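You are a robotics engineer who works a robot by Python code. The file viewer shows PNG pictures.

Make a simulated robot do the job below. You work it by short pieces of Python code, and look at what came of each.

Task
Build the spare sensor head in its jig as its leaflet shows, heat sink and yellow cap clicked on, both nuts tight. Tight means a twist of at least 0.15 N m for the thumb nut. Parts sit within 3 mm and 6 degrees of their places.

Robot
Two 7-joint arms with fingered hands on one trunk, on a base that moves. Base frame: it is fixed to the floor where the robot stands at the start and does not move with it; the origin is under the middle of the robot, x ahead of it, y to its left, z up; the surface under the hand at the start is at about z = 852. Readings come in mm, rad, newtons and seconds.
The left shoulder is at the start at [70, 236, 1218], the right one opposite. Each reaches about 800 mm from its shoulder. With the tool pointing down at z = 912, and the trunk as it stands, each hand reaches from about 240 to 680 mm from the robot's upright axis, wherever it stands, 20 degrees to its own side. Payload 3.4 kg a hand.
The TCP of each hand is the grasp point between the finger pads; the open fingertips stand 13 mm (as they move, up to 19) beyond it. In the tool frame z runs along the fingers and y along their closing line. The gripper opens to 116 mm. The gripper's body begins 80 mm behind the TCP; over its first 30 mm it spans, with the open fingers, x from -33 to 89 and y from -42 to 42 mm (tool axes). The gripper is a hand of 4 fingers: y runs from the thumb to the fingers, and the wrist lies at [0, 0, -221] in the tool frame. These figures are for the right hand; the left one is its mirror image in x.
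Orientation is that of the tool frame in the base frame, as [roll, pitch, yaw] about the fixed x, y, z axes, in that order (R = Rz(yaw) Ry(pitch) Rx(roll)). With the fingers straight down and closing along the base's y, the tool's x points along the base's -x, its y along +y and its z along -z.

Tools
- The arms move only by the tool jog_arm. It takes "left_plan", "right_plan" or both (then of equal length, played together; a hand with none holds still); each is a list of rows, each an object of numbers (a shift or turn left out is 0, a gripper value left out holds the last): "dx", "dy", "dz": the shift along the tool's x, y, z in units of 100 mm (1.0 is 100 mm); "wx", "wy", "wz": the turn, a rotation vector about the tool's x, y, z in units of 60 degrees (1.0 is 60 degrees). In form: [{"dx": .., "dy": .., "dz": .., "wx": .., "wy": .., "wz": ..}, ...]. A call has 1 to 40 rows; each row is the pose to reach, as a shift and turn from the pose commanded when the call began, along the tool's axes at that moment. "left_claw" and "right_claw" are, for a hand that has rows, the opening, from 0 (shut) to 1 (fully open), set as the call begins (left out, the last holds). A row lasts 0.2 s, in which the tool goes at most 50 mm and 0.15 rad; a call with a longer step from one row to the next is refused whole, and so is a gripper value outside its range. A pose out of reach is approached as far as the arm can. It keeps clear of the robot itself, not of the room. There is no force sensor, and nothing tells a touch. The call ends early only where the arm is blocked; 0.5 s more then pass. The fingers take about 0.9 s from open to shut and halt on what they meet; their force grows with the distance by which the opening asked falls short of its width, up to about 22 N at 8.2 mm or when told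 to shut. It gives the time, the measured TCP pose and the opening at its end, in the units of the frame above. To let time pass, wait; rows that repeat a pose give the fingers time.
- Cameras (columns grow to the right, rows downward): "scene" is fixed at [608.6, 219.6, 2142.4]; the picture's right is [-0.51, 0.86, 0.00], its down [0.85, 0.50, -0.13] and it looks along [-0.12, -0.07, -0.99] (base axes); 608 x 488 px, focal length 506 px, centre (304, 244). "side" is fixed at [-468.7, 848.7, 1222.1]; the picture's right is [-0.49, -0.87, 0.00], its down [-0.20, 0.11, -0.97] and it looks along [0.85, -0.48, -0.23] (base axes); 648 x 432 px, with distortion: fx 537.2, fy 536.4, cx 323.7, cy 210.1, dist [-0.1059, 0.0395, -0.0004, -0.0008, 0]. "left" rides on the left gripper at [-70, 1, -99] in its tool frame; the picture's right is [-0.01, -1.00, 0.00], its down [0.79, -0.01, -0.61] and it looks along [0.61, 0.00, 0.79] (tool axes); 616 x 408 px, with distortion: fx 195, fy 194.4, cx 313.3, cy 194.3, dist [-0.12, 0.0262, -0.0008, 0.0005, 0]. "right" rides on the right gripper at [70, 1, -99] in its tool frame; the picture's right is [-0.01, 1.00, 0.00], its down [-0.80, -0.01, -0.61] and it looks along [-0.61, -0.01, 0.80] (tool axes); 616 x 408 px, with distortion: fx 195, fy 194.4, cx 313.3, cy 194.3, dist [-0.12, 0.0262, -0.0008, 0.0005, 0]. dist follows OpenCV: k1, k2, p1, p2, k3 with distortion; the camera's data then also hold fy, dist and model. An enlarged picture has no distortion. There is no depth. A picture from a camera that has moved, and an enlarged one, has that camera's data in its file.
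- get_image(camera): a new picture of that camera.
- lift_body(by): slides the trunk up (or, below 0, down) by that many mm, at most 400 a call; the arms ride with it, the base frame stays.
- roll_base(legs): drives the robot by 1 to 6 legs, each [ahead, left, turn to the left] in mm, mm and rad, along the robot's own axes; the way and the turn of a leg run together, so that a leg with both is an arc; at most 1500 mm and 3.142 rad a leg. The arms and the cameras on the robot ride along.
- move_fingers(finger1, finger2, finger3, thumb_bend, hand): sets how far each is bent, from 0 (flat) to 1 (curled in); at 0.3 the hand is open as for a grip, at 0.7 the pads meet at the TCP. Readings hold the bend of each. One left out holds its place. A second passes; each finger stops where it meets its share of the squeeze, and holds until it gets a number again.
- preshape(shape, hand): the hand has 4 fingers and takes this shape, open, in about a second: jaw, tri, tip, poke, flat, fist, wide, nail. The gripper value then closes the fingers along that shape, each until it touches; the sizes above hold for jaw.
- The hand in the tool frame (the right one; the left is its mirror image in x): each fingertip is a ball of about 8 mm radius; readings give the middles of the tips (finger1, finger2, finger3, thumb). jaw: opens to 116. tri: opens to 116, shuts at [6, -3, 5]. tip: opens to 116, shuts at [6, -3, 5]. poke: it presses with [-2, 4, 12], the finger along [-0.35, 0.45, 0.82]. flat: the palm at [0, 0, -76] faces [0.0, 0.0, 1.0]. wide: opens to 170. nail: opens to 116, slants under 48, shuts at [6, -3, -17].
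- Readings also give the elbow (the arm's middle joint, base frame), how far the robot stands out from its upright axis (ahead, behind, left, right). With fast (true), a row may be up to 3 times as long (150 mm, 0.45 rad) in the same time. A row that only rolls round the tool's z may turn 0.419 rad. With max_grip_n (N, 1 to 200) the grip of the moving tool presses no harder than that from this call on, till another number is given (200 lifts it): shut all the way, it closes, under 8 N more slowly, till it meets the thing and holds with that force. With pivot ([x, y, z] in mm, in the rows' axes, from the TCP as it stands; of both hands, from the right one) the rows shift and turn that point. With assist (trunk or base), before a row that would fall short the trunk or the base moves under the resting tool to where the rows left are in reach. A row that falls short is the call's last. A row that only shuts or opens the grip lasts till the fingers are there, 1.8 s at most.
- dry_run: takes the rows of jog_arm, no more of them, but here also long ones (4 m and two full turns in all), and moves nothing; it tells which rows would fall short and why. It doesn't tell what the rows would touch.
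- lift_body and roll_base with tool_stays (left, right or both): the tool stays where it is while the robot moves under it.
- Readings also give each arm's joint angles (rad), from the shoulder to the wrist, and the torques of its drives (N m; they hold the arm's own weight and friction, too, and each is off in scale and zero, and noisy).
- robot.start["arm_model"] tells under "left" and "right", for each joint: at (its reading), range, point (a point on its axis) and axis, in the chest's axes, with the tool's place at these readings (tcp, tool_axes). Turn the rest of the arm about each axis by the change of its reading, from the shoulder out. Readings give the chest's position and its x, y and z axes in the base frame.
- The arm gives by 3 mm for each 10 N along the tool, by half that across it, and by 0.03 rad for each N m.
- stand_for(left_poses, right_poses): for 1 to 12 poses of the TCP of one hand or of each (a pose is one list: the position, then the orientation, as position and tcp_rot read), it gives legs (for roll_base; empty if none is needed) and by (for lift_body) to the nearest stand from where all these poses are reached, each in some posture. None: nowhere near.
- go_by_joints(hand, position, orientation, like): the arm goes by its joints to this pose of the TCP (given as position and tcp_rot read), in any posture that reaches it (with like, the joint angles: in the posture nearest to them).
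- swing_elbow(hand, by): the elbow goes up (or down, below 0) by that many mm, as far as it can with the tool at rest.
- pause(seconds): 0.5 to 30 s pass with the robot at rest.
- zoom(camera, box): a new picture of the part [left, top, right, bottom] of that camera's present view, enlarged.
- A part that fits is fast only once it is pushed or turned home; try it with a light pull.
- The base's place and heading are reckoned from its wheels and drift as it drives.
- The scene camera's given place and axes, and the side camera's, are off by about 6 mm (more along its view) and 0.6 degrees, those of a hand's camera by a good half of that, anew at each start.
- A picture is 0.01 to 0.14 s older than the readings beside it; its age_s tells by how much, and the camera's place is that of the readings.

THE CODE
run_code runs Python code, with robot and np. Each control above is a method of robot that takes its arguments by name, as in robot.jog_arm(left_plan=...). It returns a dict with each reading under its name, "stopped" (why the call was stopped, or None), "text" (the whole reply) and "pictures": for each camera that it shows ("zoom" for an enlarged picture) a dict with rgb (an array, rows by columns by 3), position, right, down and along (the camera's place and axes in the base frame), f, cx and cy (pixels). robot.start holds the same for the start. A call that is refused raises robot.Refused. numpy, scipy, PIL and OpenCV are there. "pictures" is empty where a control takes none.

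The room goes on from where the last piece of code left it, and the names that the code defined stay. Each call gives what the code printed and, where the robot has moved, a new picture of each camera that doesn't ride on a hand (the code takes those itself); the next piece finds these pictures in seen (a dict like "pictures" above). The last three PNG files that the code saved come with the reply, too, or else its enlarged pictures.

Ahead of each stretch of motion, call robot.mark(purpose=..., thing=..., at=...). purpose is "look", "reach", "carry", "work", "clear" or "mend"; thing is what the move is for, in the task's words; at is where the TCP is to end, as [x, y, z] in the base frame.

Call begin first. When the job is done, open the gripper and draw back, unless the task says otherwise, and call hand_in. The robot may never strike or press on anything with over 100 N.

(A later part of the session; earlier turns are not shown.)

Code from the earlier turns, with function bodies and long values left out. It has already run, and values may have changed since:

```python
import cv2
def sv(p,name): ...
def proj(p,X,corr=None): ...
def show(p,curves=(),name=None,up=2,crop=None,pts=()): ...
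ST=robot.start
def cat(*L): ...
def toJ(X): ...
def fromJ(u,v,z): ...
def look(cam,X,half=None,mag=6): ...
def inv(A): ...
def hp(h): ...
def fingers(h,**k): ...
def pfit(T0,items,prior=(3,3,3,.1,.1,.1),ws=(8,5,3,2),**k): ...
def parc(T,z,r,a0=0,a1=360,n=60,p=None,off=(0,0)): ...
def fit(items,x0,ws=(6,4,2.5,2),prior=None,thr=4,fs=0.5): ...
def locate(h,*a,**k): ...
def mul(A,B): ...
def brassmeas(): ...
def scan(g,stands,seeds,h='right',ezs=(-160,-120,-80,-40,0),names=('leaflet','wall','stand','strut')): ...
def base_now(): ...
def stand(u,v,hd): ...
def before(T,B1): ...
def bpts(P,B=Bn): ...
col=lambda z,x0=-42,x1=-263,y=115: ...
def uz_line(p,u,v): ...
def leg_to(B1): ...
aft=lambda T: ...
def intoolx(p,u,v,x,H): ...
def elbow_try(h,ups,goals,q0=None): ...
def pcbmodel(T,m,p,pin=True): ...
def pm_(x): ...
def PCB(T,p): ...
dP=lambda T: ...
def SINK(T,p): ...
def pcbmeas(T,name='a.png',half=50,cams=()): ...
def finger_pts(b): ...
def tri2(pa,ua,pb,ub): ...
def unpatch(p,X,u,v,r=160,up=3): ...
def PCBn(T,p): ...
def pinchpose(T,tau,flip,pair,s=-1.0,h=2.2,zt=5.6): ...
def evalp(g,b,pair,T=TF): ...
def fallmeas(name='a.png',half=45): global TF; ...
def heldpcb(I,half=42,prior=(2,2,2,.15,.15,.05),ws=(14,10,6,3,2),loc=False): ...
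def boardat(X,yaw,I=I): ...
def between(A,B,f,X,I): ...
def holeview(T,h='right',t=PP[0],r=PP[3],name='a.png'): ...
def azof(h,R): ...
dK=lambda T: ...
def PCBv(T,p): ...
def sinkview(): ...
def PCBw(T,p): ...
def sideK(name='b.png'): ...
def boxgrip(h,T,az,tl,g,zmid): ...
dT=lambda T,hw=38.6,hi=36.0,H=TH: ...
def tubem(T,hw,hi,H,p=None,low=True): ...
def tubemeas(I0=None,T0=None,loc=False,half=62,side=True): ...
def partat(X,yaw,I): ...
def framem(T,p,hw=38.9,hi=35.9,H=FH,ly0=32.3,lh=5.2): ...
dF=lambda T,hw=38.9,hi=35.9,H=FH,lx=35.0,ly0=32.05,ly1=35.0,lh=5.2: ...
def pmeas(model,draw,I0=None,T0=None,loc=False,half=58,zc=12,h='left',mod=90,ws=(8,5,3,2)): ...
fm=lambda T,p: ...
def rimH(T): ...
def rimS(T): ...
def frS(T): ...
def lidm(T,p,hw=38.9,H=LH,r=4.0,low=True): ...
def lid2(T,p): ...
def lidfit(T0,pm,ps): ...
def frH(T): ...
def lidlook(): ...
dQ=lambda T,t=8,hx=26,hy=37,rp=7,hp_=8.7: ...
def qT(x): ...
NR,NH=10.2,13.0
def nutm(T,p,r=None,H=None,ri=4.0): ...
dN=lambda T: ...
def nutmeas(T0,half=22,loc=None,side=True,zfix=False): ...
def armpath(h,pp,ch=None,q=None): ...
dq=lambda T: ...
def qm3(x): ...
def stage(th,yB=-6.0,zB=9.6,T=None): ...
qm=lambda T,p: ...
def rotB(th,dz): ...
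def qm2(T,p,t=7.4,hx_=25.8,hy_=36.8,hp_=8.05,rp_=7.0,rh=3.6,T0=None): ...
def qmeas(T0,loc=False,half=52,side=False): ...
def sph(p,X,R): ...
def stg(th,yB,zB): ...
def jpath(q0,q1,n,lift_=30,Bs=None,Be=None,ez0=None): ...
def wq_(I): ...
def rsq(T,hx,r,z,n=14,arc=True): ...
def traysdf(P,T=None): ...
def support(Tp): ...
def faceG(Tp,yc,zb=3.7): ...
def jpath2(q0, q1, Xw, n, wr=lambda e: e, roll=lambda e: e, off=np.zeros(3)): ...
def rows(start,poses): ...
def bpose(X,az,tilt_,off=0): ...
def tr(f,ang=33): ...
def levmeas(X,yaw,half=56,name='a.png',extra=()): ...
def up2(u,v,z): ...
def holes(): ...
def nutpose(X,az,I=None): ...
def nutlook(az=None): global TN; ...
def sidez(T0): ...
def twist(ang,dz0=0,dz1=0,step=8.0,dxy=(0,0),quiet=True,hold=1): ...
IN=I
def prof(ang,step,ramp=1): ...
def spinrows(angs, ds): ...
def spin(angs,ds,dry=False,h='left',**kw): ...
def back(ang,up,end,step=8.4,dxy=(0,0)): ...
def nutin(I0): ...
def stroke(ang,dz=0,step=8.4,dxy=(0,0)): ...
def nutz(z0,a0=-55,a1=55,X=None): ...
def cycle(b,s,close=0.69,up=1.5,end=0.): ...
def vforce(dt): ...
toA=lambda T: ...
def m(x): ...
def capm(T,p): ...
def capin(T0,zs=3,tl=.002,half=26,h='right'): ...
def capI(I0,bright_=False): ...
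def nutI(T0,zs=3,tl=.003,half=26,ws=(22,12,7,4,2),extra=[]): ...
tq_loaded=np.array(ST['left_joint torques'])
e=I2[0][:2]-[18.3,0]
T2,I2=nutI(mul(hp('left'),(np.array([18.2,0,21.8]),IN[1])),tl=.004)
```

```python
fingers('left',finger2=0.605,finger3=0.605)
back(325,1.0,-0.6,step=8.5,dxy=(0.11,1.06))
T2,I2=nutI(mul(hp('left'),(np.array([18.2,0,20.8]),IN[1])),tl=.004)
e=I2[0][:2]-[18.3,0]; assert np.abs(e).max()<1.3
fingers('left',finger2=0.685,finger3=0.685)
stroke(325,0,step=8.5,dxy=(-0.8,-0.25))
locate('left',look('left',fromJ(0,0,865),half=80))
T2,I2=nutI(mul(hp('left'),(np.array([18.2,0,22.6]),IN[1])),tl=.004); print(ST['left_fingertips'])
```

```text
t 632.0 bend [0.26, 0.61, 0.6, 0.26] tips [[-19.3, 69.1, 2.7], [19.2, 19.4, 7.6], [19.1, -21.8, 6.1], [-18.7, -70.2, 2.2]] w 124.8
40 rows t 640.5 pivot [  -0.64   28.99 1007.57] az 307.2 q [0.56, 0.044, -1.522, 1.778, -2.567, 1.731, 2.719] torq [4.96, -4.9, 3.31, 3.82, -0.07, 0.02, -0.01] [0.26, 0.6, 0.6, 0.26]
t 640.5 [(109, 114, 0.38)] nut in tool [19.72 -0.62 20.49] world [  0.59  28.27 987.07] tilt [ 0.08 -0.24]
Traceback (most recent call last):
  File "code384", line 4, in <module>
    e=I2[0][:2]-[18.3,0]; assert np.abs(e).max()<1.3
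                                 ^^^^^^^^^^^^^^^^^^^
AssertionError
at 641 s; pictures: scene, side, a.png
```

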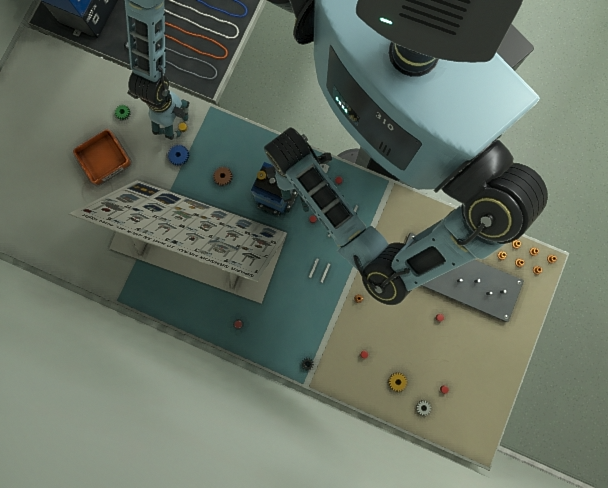

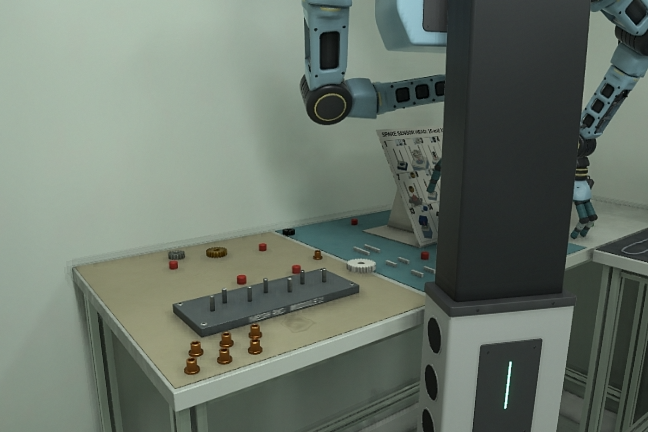

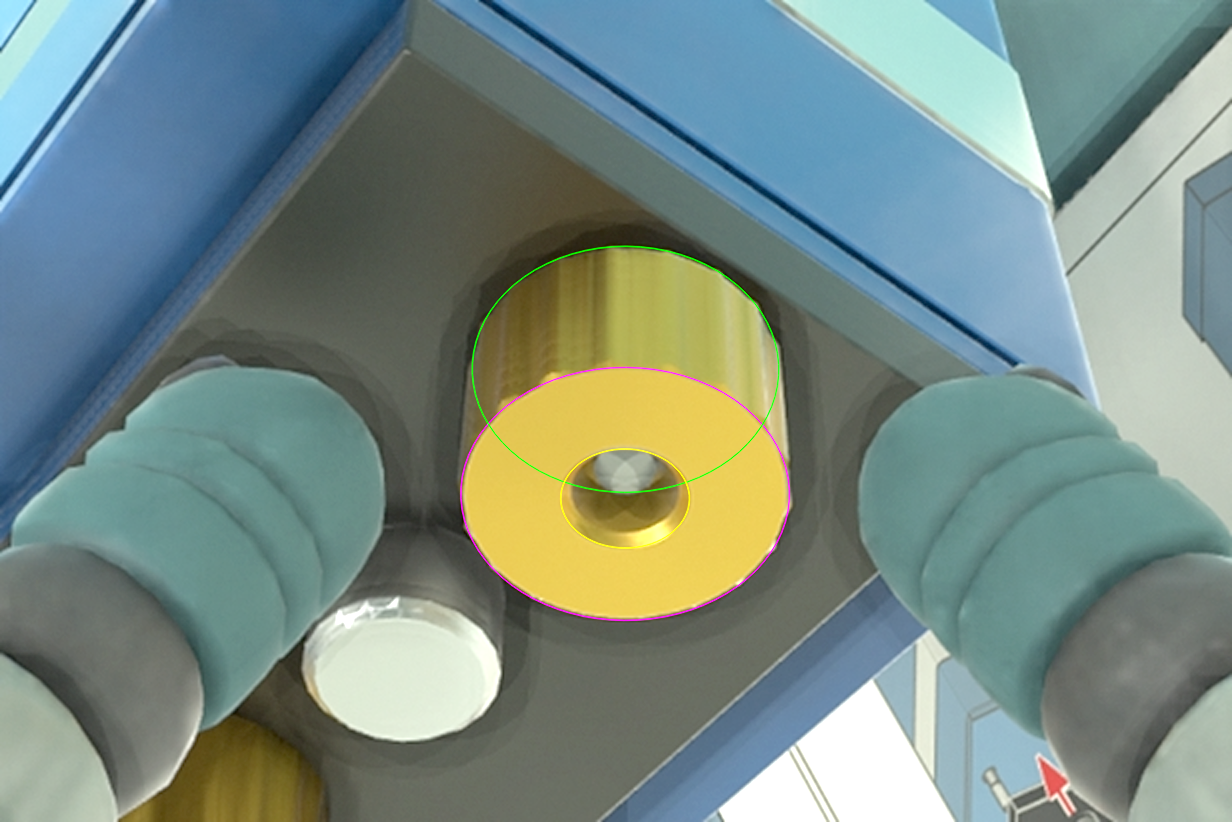

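```python
spin([0],[[1.1,-0.55,0]])
T2,I2=nutI(mul(hp('left'),(np.array([18.5,0,20.5]),IN[1])),tl=.004)
e=I2[0][:2]-[18.3,0]; assert np.abs(e).max()<1.3
fingers('left',finger2=0.685,finger3=0.685)
stroke(325,0,step=8.5,dxy=(-0.8,0.0))
locate('left',look('left',fromJ(0,0,865),half=80))
T2,I2=nutI(mul(hp('left'),(np.array([18.2,0,22.4]),IN[1])),tl=.004); print(ST['left_fingertips'])
```

```text
1 rows t 640.9 pivot [  -0.5    28.97 1007.66] az 307.2 q [0.56, 0.044, -1.522, 1.778, -2.567, 1.731, 2.717] torq [5.89, -5.87, 3.21, 3.66, 0.13, 0.1, -0.08] [0.26, 0.6, 0.6, 0.26]
t 640.9 [(106, 114, 0.36)] nut in tool [19.64 -0.41 20.53] world [  0.52  28.16 987.12] tilt [ 0.02 -0.18]
Traceback (most recent call last):
  File "code385", line 3, in <module>
    e=I2[0][:2]-[18.3,0]; assert np.abs(e).max()<1.3
                                 ^^^^^^^^^^^^^^^^^^^
AssertionError
at 641 s; pictures: scene, side, a.png
```

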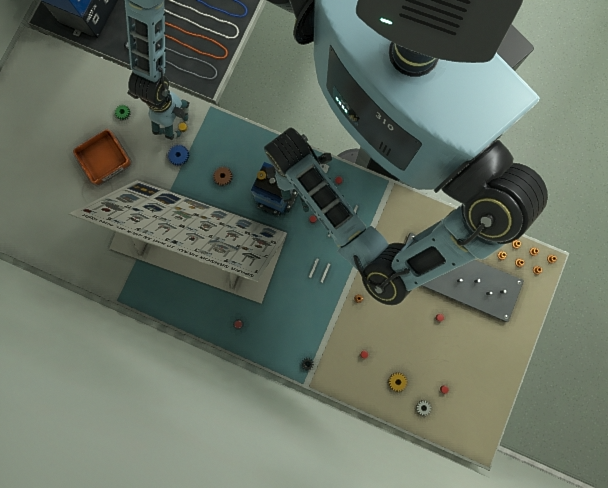

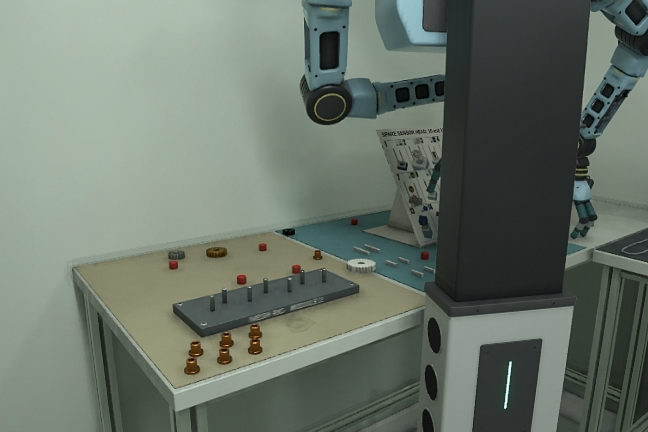

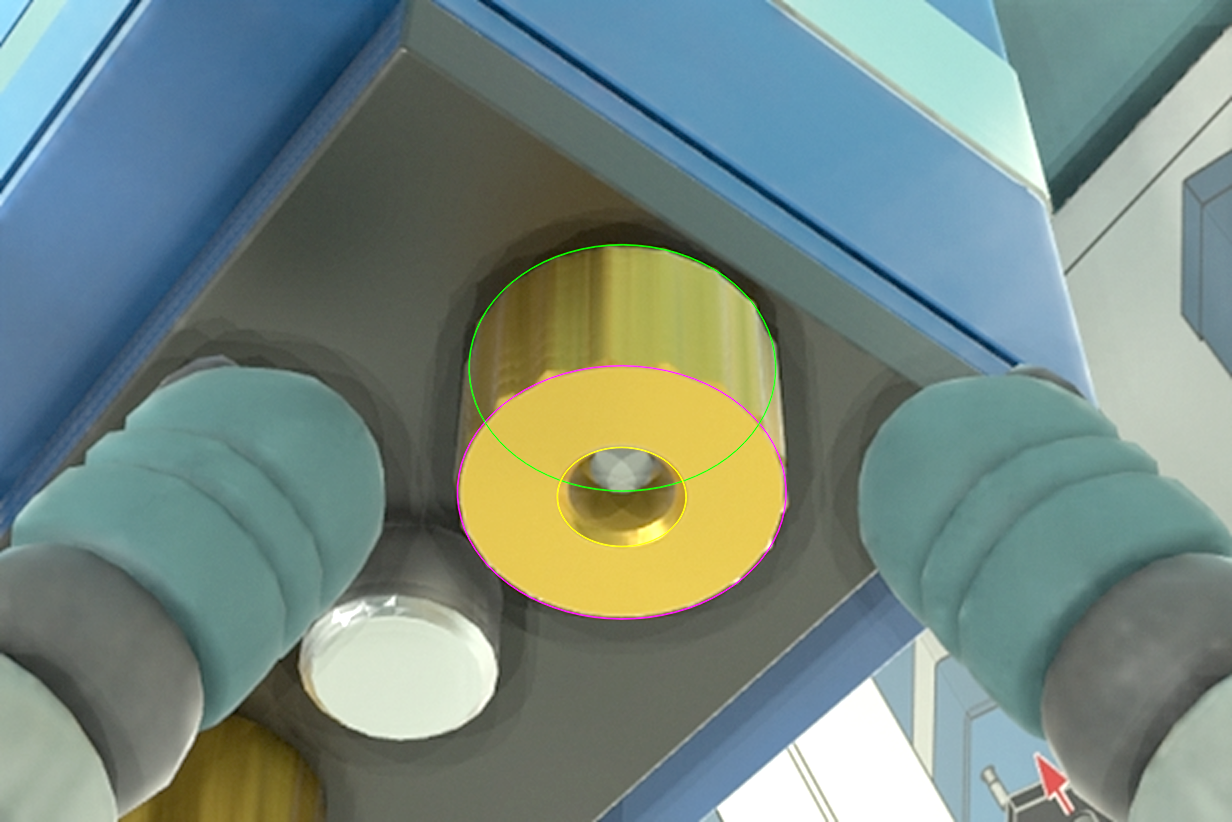

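```python
fingers('left',finger2=0.685,finger3=0.685)
stroke(325,0,step=8.5,dxy=(-1.3,0.2))
locate('left',look('left',fromJ(0,0,865),half=80))
T2,I2=nutI(mul(hp('left'),(np.array([18.6,0,22.4]),IN[1])),tl=.004); print(ST['left_fingertips'])
```

```text
t 642.1 bend [0.26, 0.65, 0.64, 0.26] tips [[-19.3, 69.1, 2.7], [19.0, 14.0, 5.9], [18.2, -16.4, 6.5], [-18.7, -70.2, 2.2]] w 124.8
40 rows t 650.5 pivot [  -1.16   27.5  1009.31] az 342.6 q [1.361, -0.209, -2.105, 1.747, -1.895, 1.14, -2.478] torq [6.81, -1.99, 3.31, 1.41, 0.61, -0.08, -0.04] [0.26, 0.64, 0.65, 0.26]
locate left [('jl_f', 0.1), ('jl_n', 0.1), ('jn_l', 0.2), ('jn_r', 0.1)] shift [0.94 0.25 0.89] mm [-0.01 -0.02  0.16] deg
t 650.5 [(92, 114, 0.4)] nut in tool [18.57  0.08 23.71] world [  0.16  27.43 986.5 ] tilt [-0.18 -0.14]
[[-19.3, 69.1, 2.7], [19.4, 14.6, 7.2], [19.5, -13.5, 6.2], [-18.7, -70.2, 2.2]]
at 651 s; pictures: scene, side, a.png
```

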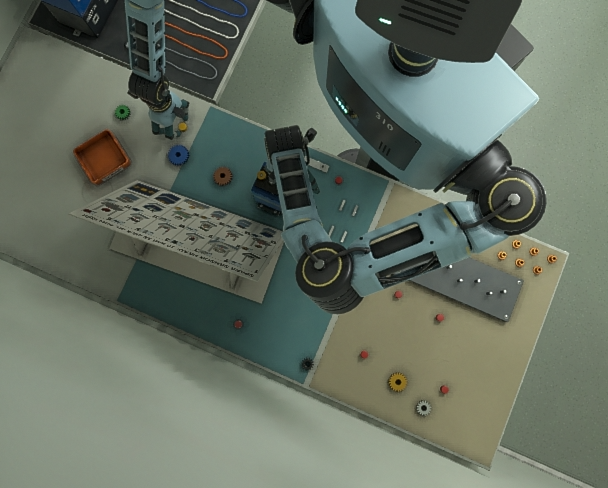

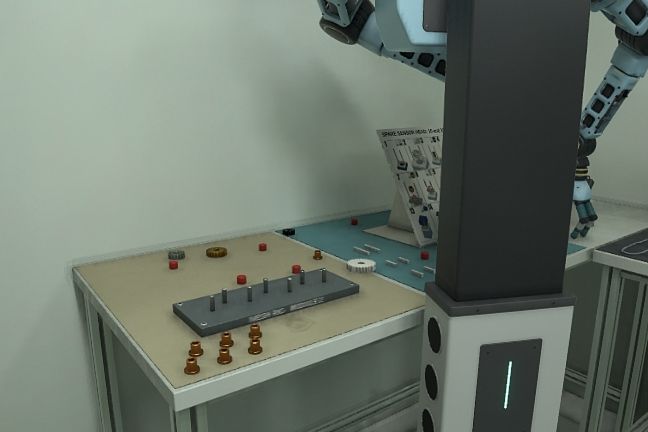

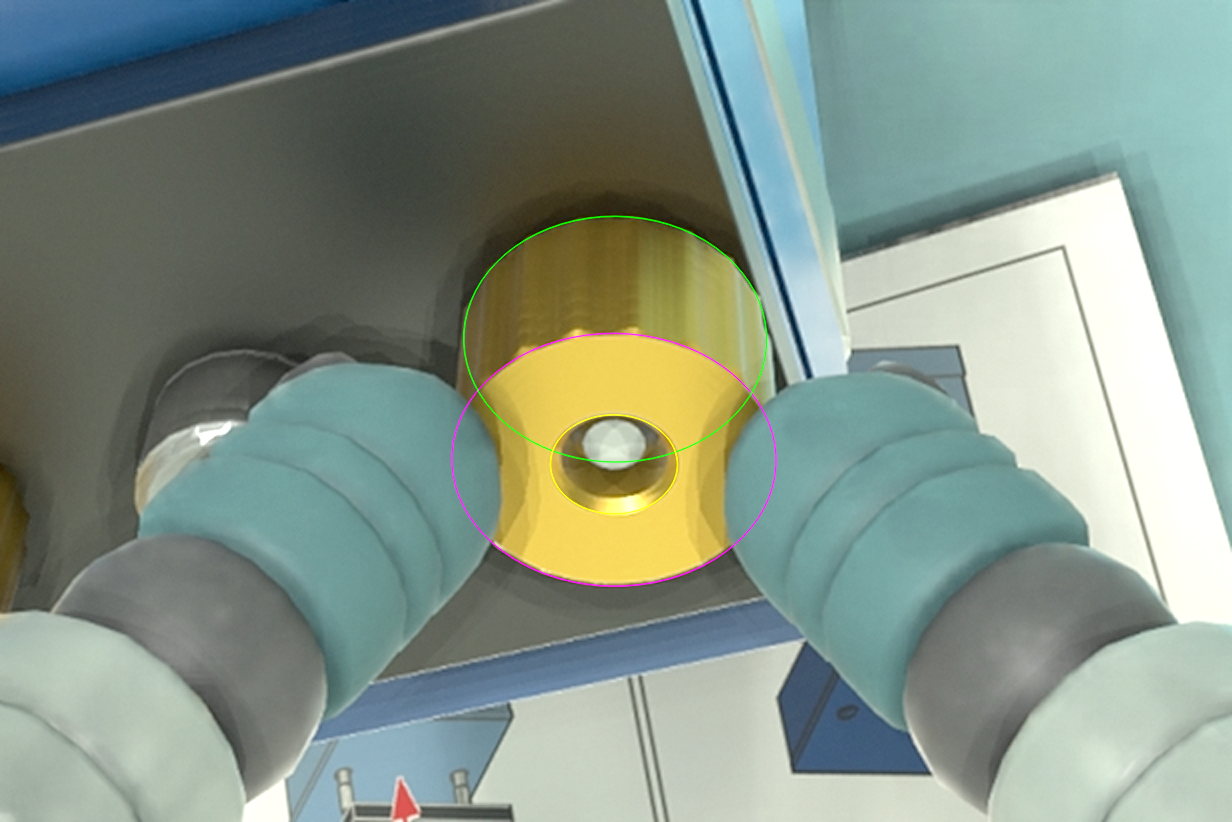

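```python
fingers('left',finger2=0.605,finger3=0.605)
back(325,1.0,-0.4,step=8.5,dxy=(0.5,0.6))
T2,I2=nutI(mul(hp('left'),(np.array([18.5,0,21.0]),IN[1])),tl=.004)
e=I2[0][:2]-[18.3,0]; assert np.abs(e).max()<1.8
fingers('left',finger2=0.685,finger3=0.685)
stroke(325,0.3,step=8.5,dxy=(-0.5,0.0))
locate('left',look('left',fromJ(0,0,865),half=80))
T2,I2=nutI(mul(hp('left'),(np.array([18.4,0,23.8]),IN[1])),tl=.004); print(ST['left_fingertips'])
```

```text
t 651.9 bend [0.26, 0.6, 0.6, 0.26] tips [[-19.3, 69.1, 2.7], [18.9, 20.6, 8.4], [19.0, -21.9, 6.0], [-18.7, -70.2, 2.2]] w 124.8
40 rows t 660.5 pivot [  -0.15   25.92 1006.09] az 307.3 q [0.564, 0.042, -1.524, 1.772, -2.566, 1.728, 2.719] torq [5.13, -5.44, 3.14, 4.09, -0.06, -0.08, -0.01] [0.26, 0.6, 0.6, 0.26]
t 660.5 [(109, 114, 0.4)] nut in tool [17.87 -0.21 20.9 ] world [ -0.33  26.4  985.19] tilt [-0.03 -0.23]
t 661.6 bend [0.26, 0.64, 0.64, 0.26] tips [[-19.3, 69.1, 2.7], [19.1, 15.1, 7.6], [19.2, -15.4, 6.8], [-18.7, -70.2, 2.2]] w 124.8
40 rows t 670.2 pivot [   0.01   27.31 1008.65] az 342.4 q [1.367, -0.215, -2.108, 1.74, -1.885, 1.136, -2.485] torq [5.82, -2.16, 3.63, 0.62, 0.26, -0.23, -0.05] [0.26, 0.66, 0.65, 0.26]
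locate left [('jl_f', 0.1), ('jl_n', 0.0), ('jn_l', 0.2), ('jn_r', 0.1)] shift [0.47 0.17 0.81] mm [-0.   -0.01  0.12] deg
t 670.2 [(80, 114, 0.35)] nut in tool [17.92  0.14 23.78] world [  0.22  27.43 985.68] tilt [-0.26 -0.24]
[[-19.3, 69.1, 2.7], [19.3, 13.8, 5.8], [18.6, -13.9, 5.8], [-18.7, -70.2, 2.2]]
at 670 s; pictures: scene, side, a.png
```

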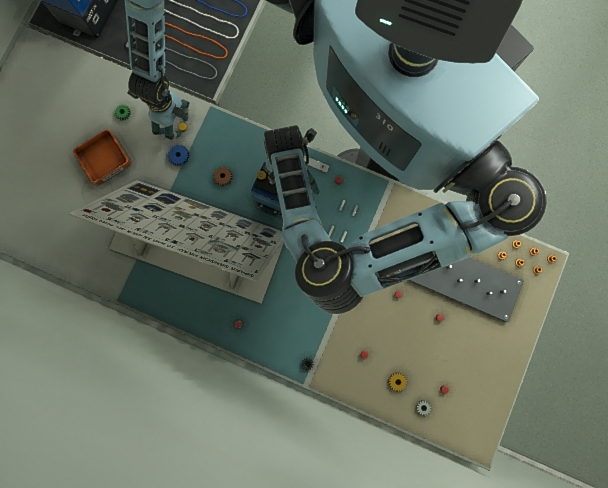

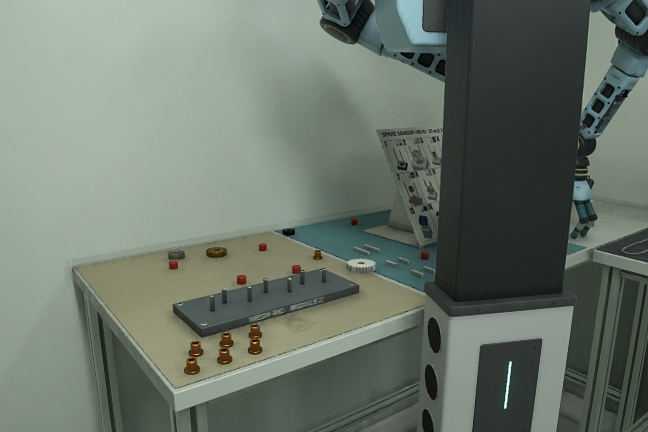

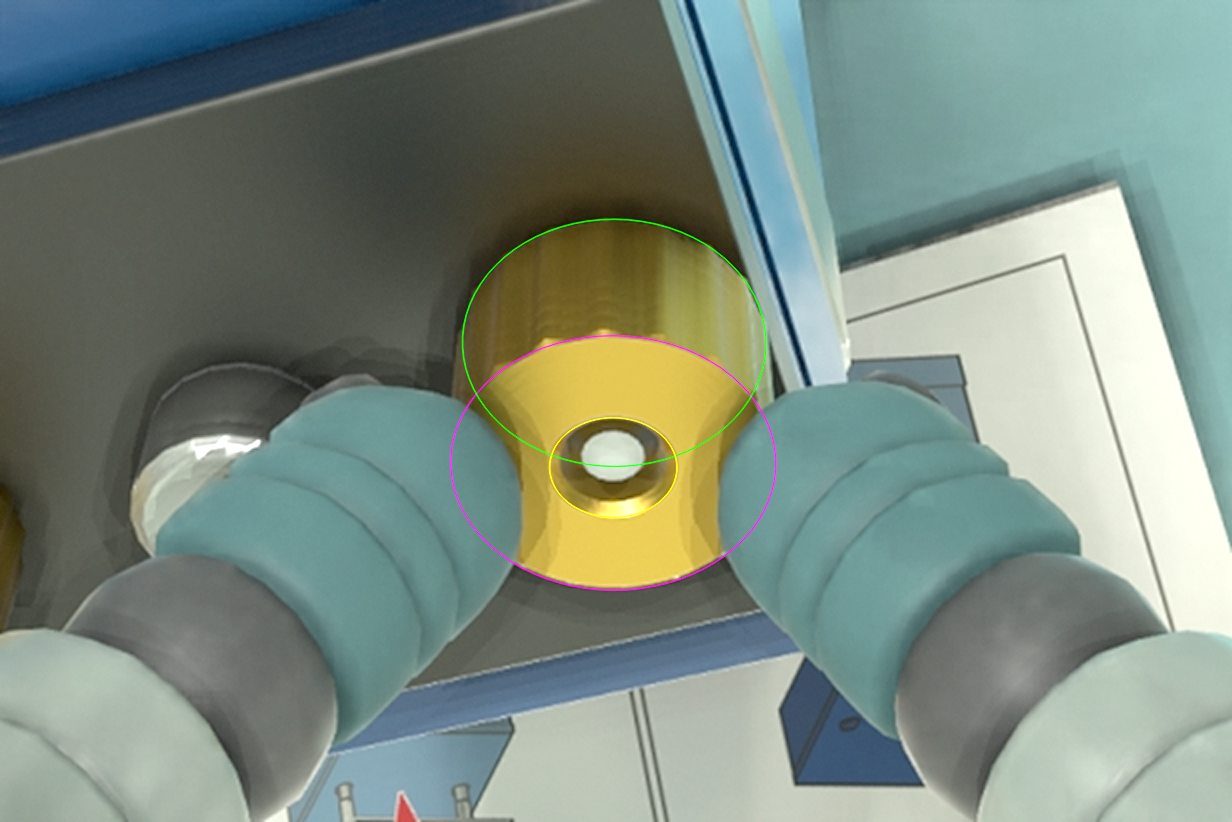

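```python
fingers('left',finger2=0.667,finger3=0.667)
a=np.r_[0,prof(230,8.5,1)]; n=len(a); zz=np.interp(np.arange(n),[-1,1,n-1],[0,-7,-6.5]); f=np.linspace(0,1,n)
spin(a,[[0.3*s,0.2*s,z] for s,z in zip(f,zz)])
tq0=np.array(ST['left_joint torques'])
locate('left',look('left',fromJ(0,0,865),half=80))
T2,I2=nutI(mul(hp('left'),(np.array([18.3,0,28.0]),IN[1])),tl=.004); print(ST['left_fingertips'])
```

```text
t 671.6 bend [0.26, 0.65, 0.65, 0.26] tips [[-19.3, 69.1, 2.7], [19.3, 13.8, 5.8], [19.4, -13.7, 5.8], [-18.7, -70.2, 2.2]] w 124.8
30 rows t 678.1 pivot [  -0.16   26.97 1012.99] az 212.3 q [0.873, 0.063, -1.693, 1.768, -2.281, 1.564, 1.196] torq [6.81, -3.8, 4.27, 2.78, -0.03, 0.08, -0.02] [0.26, 0.66, 0.66, 0.26]
locate left [('jf_l', 0.4), ('jf_r', 0.2), ('jl_f', 0.4), ('jl_n', 0.0)] shift [0.28 1.49 1.78] mm [ 0.07 -0.    0.05] deg
t 678.1 [(88, 114, 0.36)] nut in tool [18.09 -1.27 28.43] world [  1.04  27.55 986.32] tilt [0.07 0.02]
[[-19.3, 69.1, 2.7], [18.9, 13.9, 4.1], [19.4, -13.7, 5.8], [-18.7, -70.2, 2.2]]
at 678 s; pictures: scene, side, a.png
```

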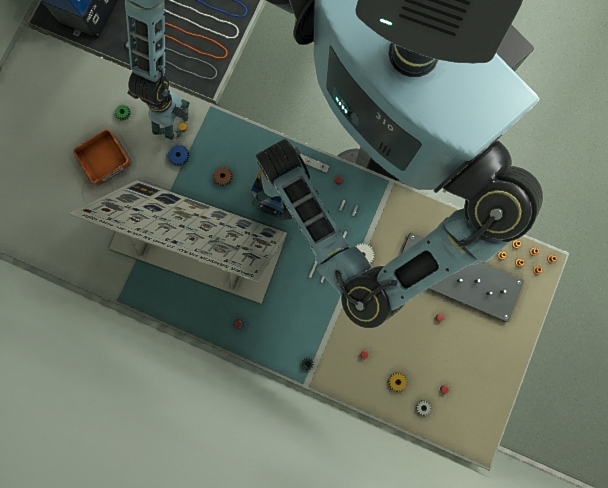

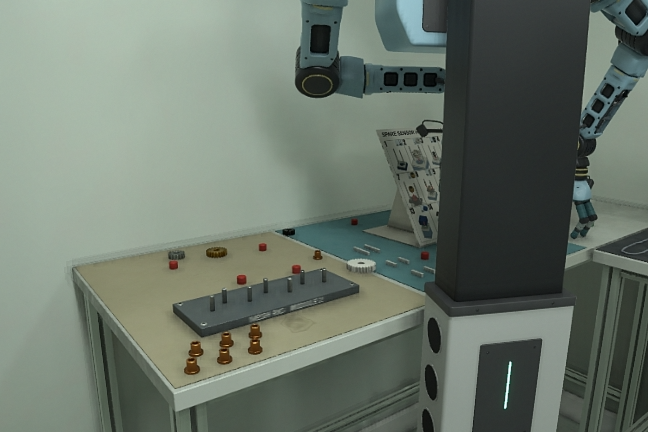

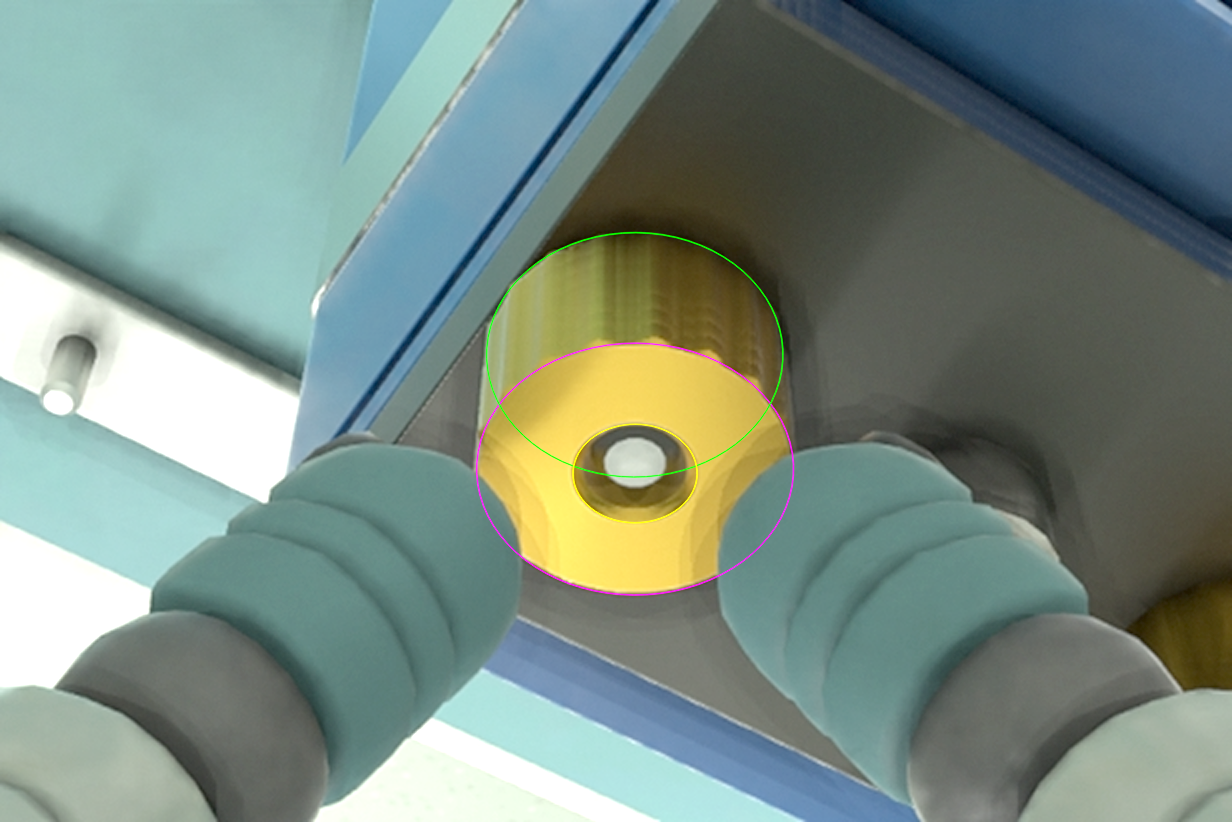

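```python
fingers('left',finger2=0.68,finger3=0.68); tq0=(tq0+np.array(ST['left_joint torques']))/2; tq0[6]=-0.045
spin([0,0,0,0],[[-0.2,-1.1,0.5],[-0.2,-1.1,3.5],[-0.2,-1.1,7.5],[-0.2,-1.1,11.5]])
print(vforce(np.array(ST['left_joint torques'])-tq0),ST['left_fingertips'][1:3])
def nutm2(T,p): return cat(parc(T,0.1,NR,-50,50,24,p),parc(T,NH,NR,-45,45,20,p),parc(T,NH,NR,165,195,10,p),parc(T,NH,4.0,-60,60,12,p),parc(T,NH,4.0,140,220,10,p))
def nutW(I0):
    H=hp('left'); T0=mul(H,(np.array(I0,float),IN[1])); pm=look('left',T0[0]+[0,0,6],half=26)
    T=pfit(T0,[(pm,lambda T:nutm2(T,pm))],prior=(3,3,3,.002,.002,.01),ws=(18,10,6,3,2),thr=2); I=mul(inv(H),T)
    im=show(pm,dN(T)).astype(float); sv(np.clip((im/255)**0.7*290,0,255).astype(np.uint8),'a.png')
    print('t',ST['time_s'],fit.info,'nut in tool',I[0].round(2)); nutW.p=pm; nutW.T=T; return I
I2=nutW([18.3,0,23.5])
```

```text
t 679.0 bend [0.26, 0.68, 0.68, 0.26] tips [[-19.3, 69.1, 2.7], [19.4, 10.3, 4.8], [20.0, -10.8, 5.0], [-18.7, -70.2, 2.2]] w 124.8
4 rows t 680.4 pivot [  -0.16   27.87 1010.22] az 212.0 q [0.867, 0.065, -1.696, 1.759, -2.29, 1.541, 1.185] torq [3.35, 0.08, -1.01, -0.93, -0.01, -0.58, -0.04] [0.26, 0.69, 0.68, 0.26]
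(array([ -2.9,  -3.2, -22.7]), -0.012) [[19.2, 9.6, 4.1], [18.6, -10.8, 3.3]]
t 680.4 [(53, 76, 0.53)] nut in tool [17.57 -0.55 25.05]
at 680 s; pictures: scene, side, a.png
```

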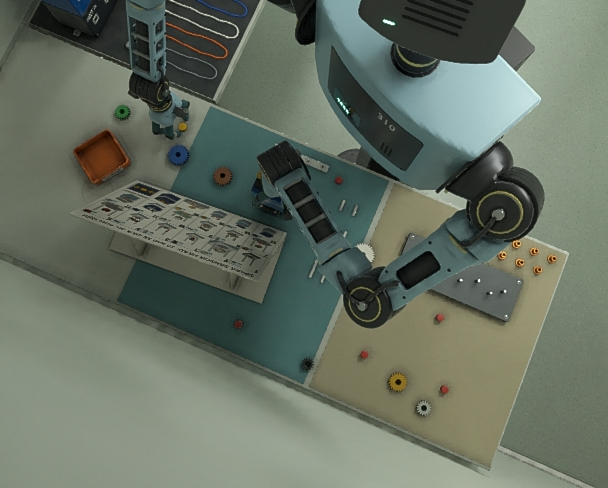

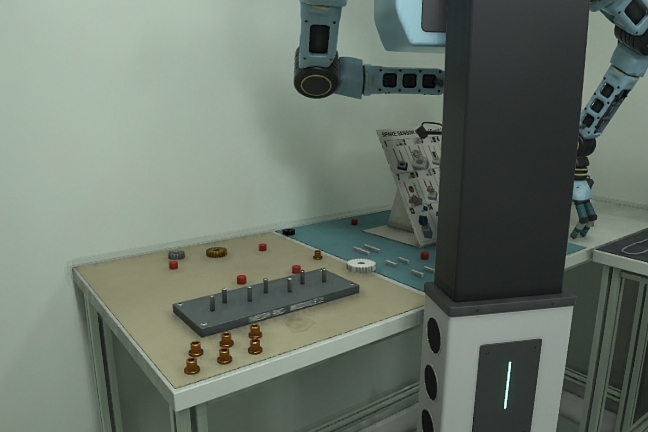

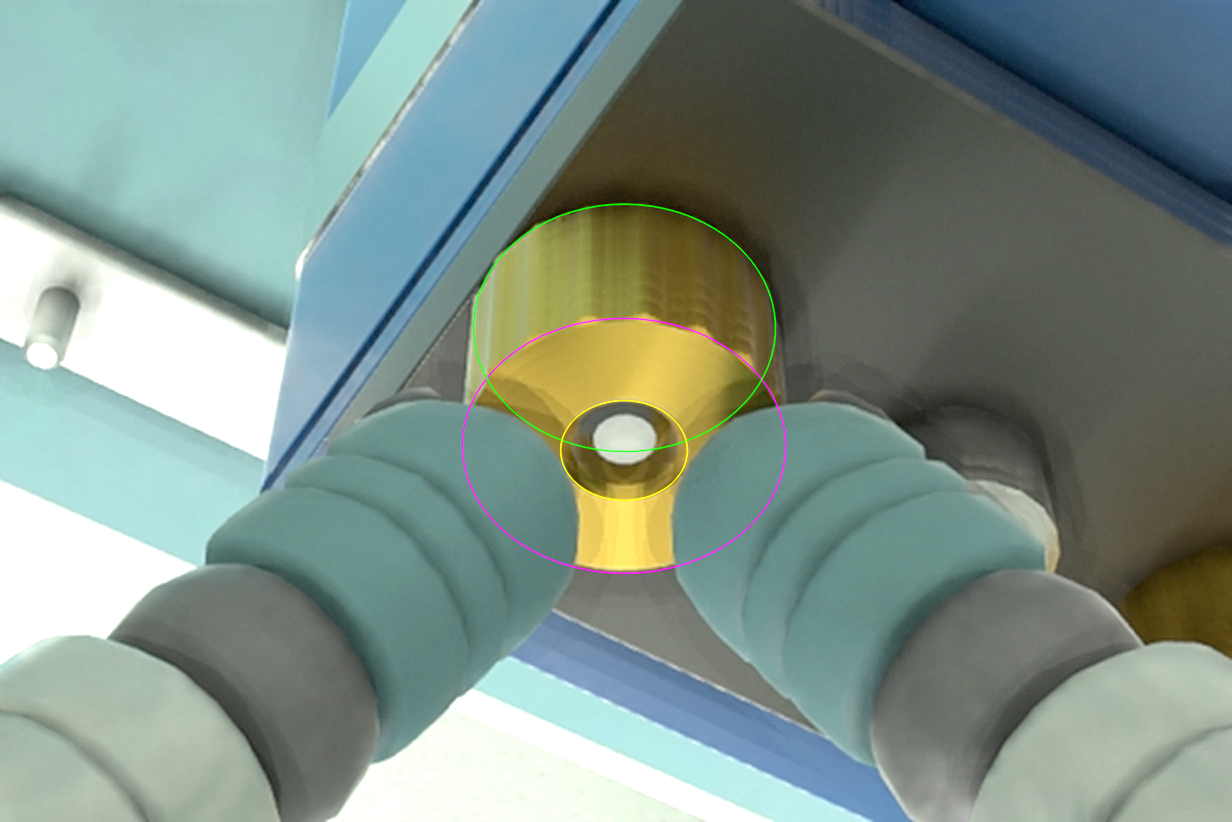

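```python
from scipy.ndimage import map_coordinates as mc
def unwrap(p,T):
    Ht=hp('left'); c=T[0]; xa=Ht[1][:,0]; ya=Ht[1][:,1]
    A=np.radians(np.linspace(-60,60,481)); Z=np.linspace(14.2,1,100)
    P=c[None,None]+(-np.cos(A)[None,:,None]*xa-np.sin(A)[None,:,None]*ya)*10.1+Z[:,None,None]*np.array([0,0,1.])
    q=np.array([proj(p,X) for X in P.reshape(-1,3)[::1]]) if False else np.array(proj(p,P.reshape(-1,3)))
    q=q.reshape(-1,2) if q.shape[-1]==2 else q.T
    im=np.stack([mc(p['rgb'][...,k].astype(float),[q[:,1],q[:,0]],order=1).reshape(100,481) for k in range(3)],-1)
    im=(im-im.min())/(np.ptp(im)+1e-6)*255; return cv2.resize(im.astype(np.uint8),None,fx=2,fy=1.5,interpolation=cv2.INTER_CUBIC)
UW=[unwrap(nutW.p,nutW.T)]
PIV=np.array([17.9,-0.3,0.])
def wstep(ang,dz=0,dxy=(0,0),step=7):
    global I2
    stroke(ang,dz,step=step,dxy=dxy); print('   F,T',vforce(np.array(ST['left_joint torques'])-tq0),ST['left_fingertips'][1:3])
    I2=nutW(I2[0]); UW.append(unwrap(nutW.p,nutW.T)); sv(np.vstack(UW[-6:]),'b.png')
wstep(60)
```

```text
10 rows t 683.0 pivot [  -0.09   26.44 1009.98] az 152.0 q [1.054, -0.031, -1.826, 1.669, -2.105, 1.41, 0.202] torq [4.56, -1.22, -0.56, -1.12, -0.49, -0.7, -0.05] [0.26, 0.68, 0.68, 0.26]
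   F,T (array([ -1.2,  -3.1, -21.4]), -0.055) [[19.0, 10.0, 5.3], [18.7, -9.5, 4.9]]
t 683.0 [(51, 76, 0.49)] nut in tool [17.67 -0.06 26.  ]
at 683 s; pictures: scene, side, a.png, b.png
```

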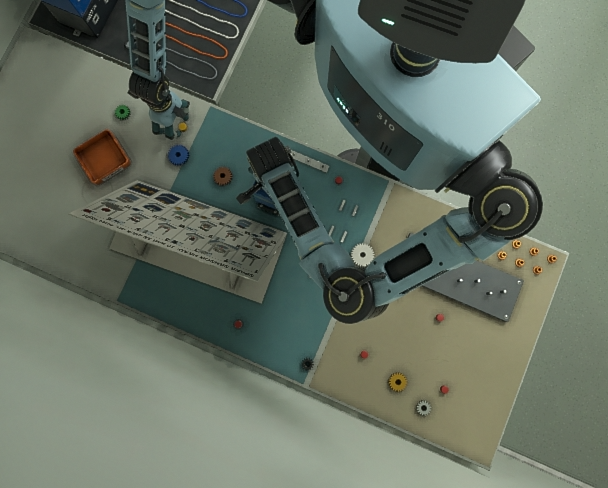

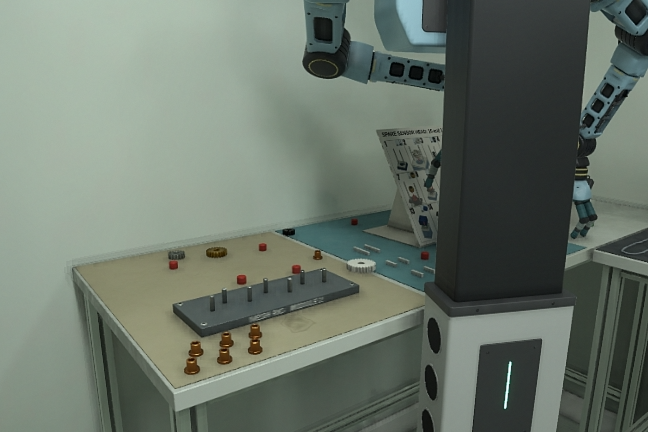

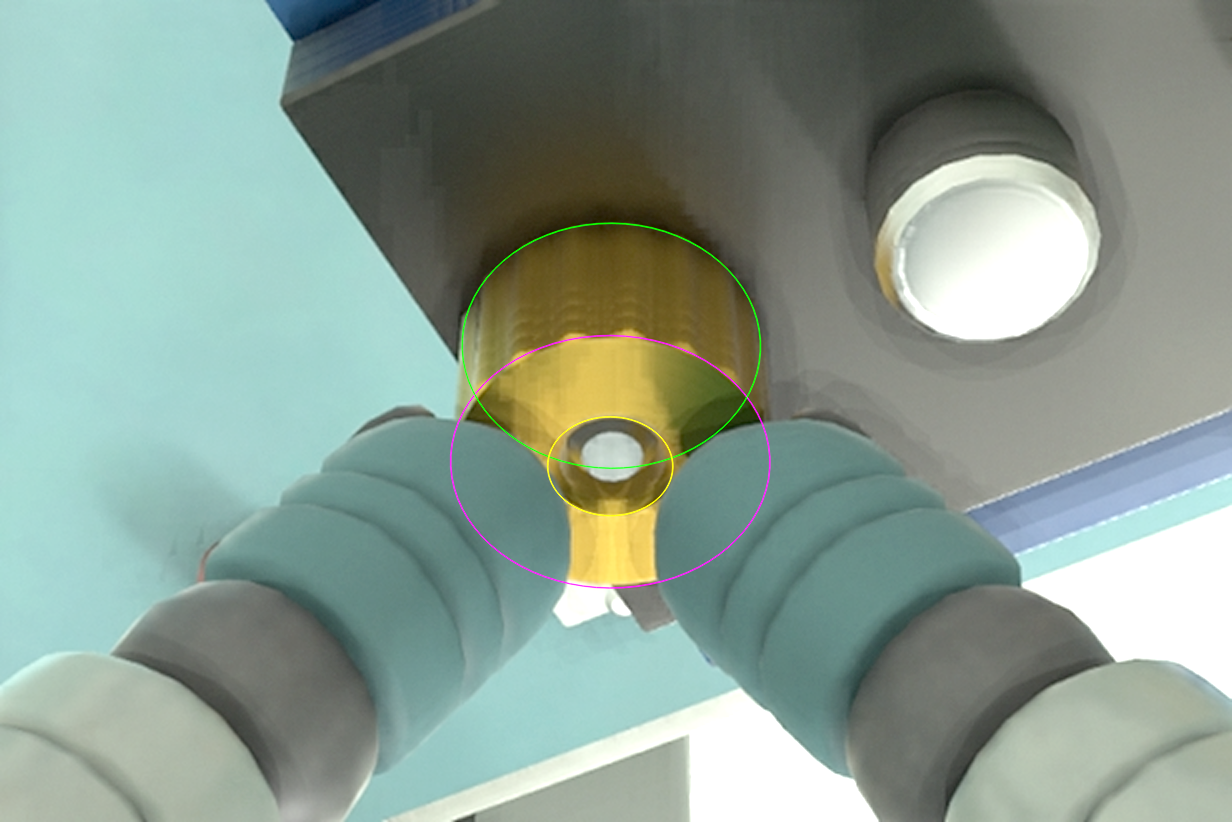

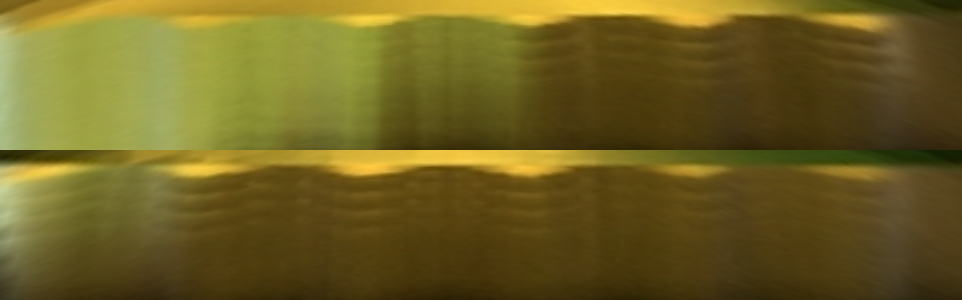

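```python
wstep(50,dz=1.5,dxy=(0.3,0.0))
```

```text
9 rows t 685.3 pivot [  -0.51   26.35 1009.85] az 102.1 q [1.148, -0.124, -1.913, 1.621, -2.009, 1.335, -0.609] torq [3.93, -0.55, -1.68, -0.86, -0.14, -0.54, -0.07] [0.26, 0.68, 0.68, 0.26]
   F,T (array([ -0.6,  -0.5, -23.3]), -0.023) [[19.0, 10.0, 5.3], [19.4, -10.1, 5.4]]
t 685.3 [(46, 76, 0.4)] nut in tool [18.35 -0.34 27.1 ]
at 685 s; pictures: scene, side, a.png, b.png
```

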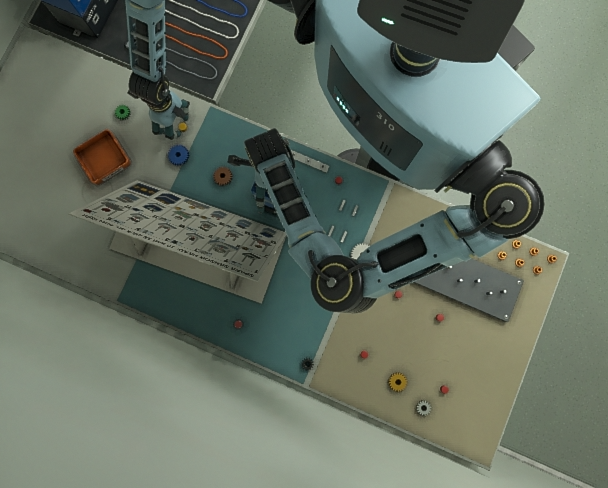

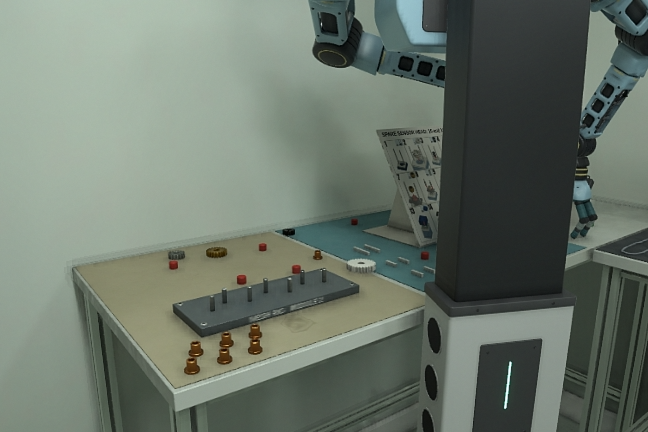

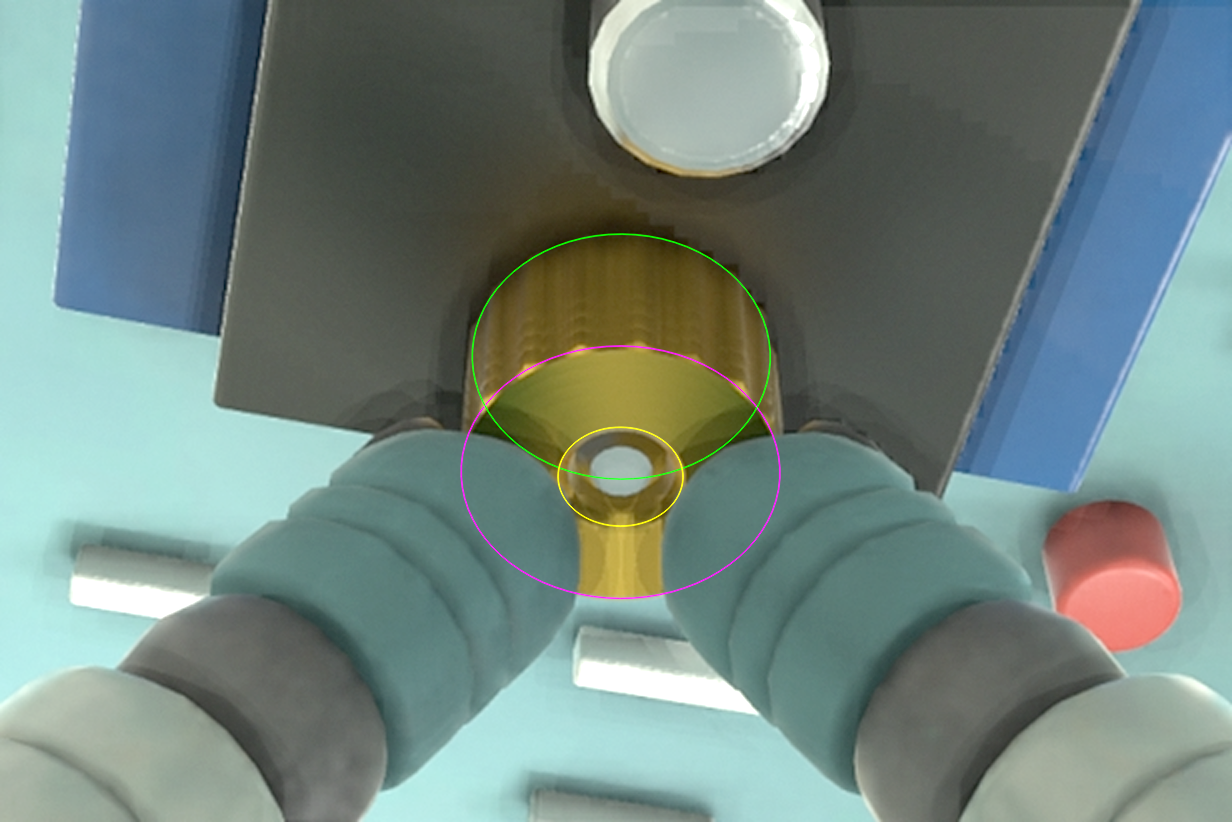

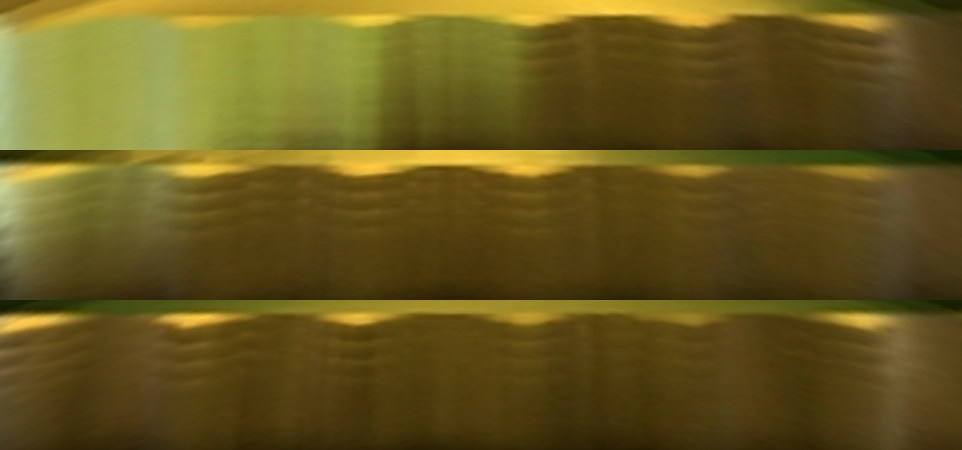

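```python
PIV=np.array([18.2,-0.3,0.]); wstep(47,dz=1.0)
```

```text
8 rows t 687.3 pivot [  -0.18   27.7  1009.85] az 55.3 q [1.239, -0.192, -2.002, 1.632, -1.936, 1.255, -1.339] torq [3.32, 0.3, -1.83, -1.13, -0.12, -1.21, -0.08] [0.26, 0.69, 0.68, 0.26]
   F,T (array([ -0.7,  -2.4, -28.3]), 0.005) [[19.0, 10.0, 5.3], [19.4, -10.1, 5.4]]
t 687.3 [(53, 76, 0.56)] nut in tool [17.89 -0.72 26.1 ]
at 687 s; pictures: scene, side, a.png, b.png
```

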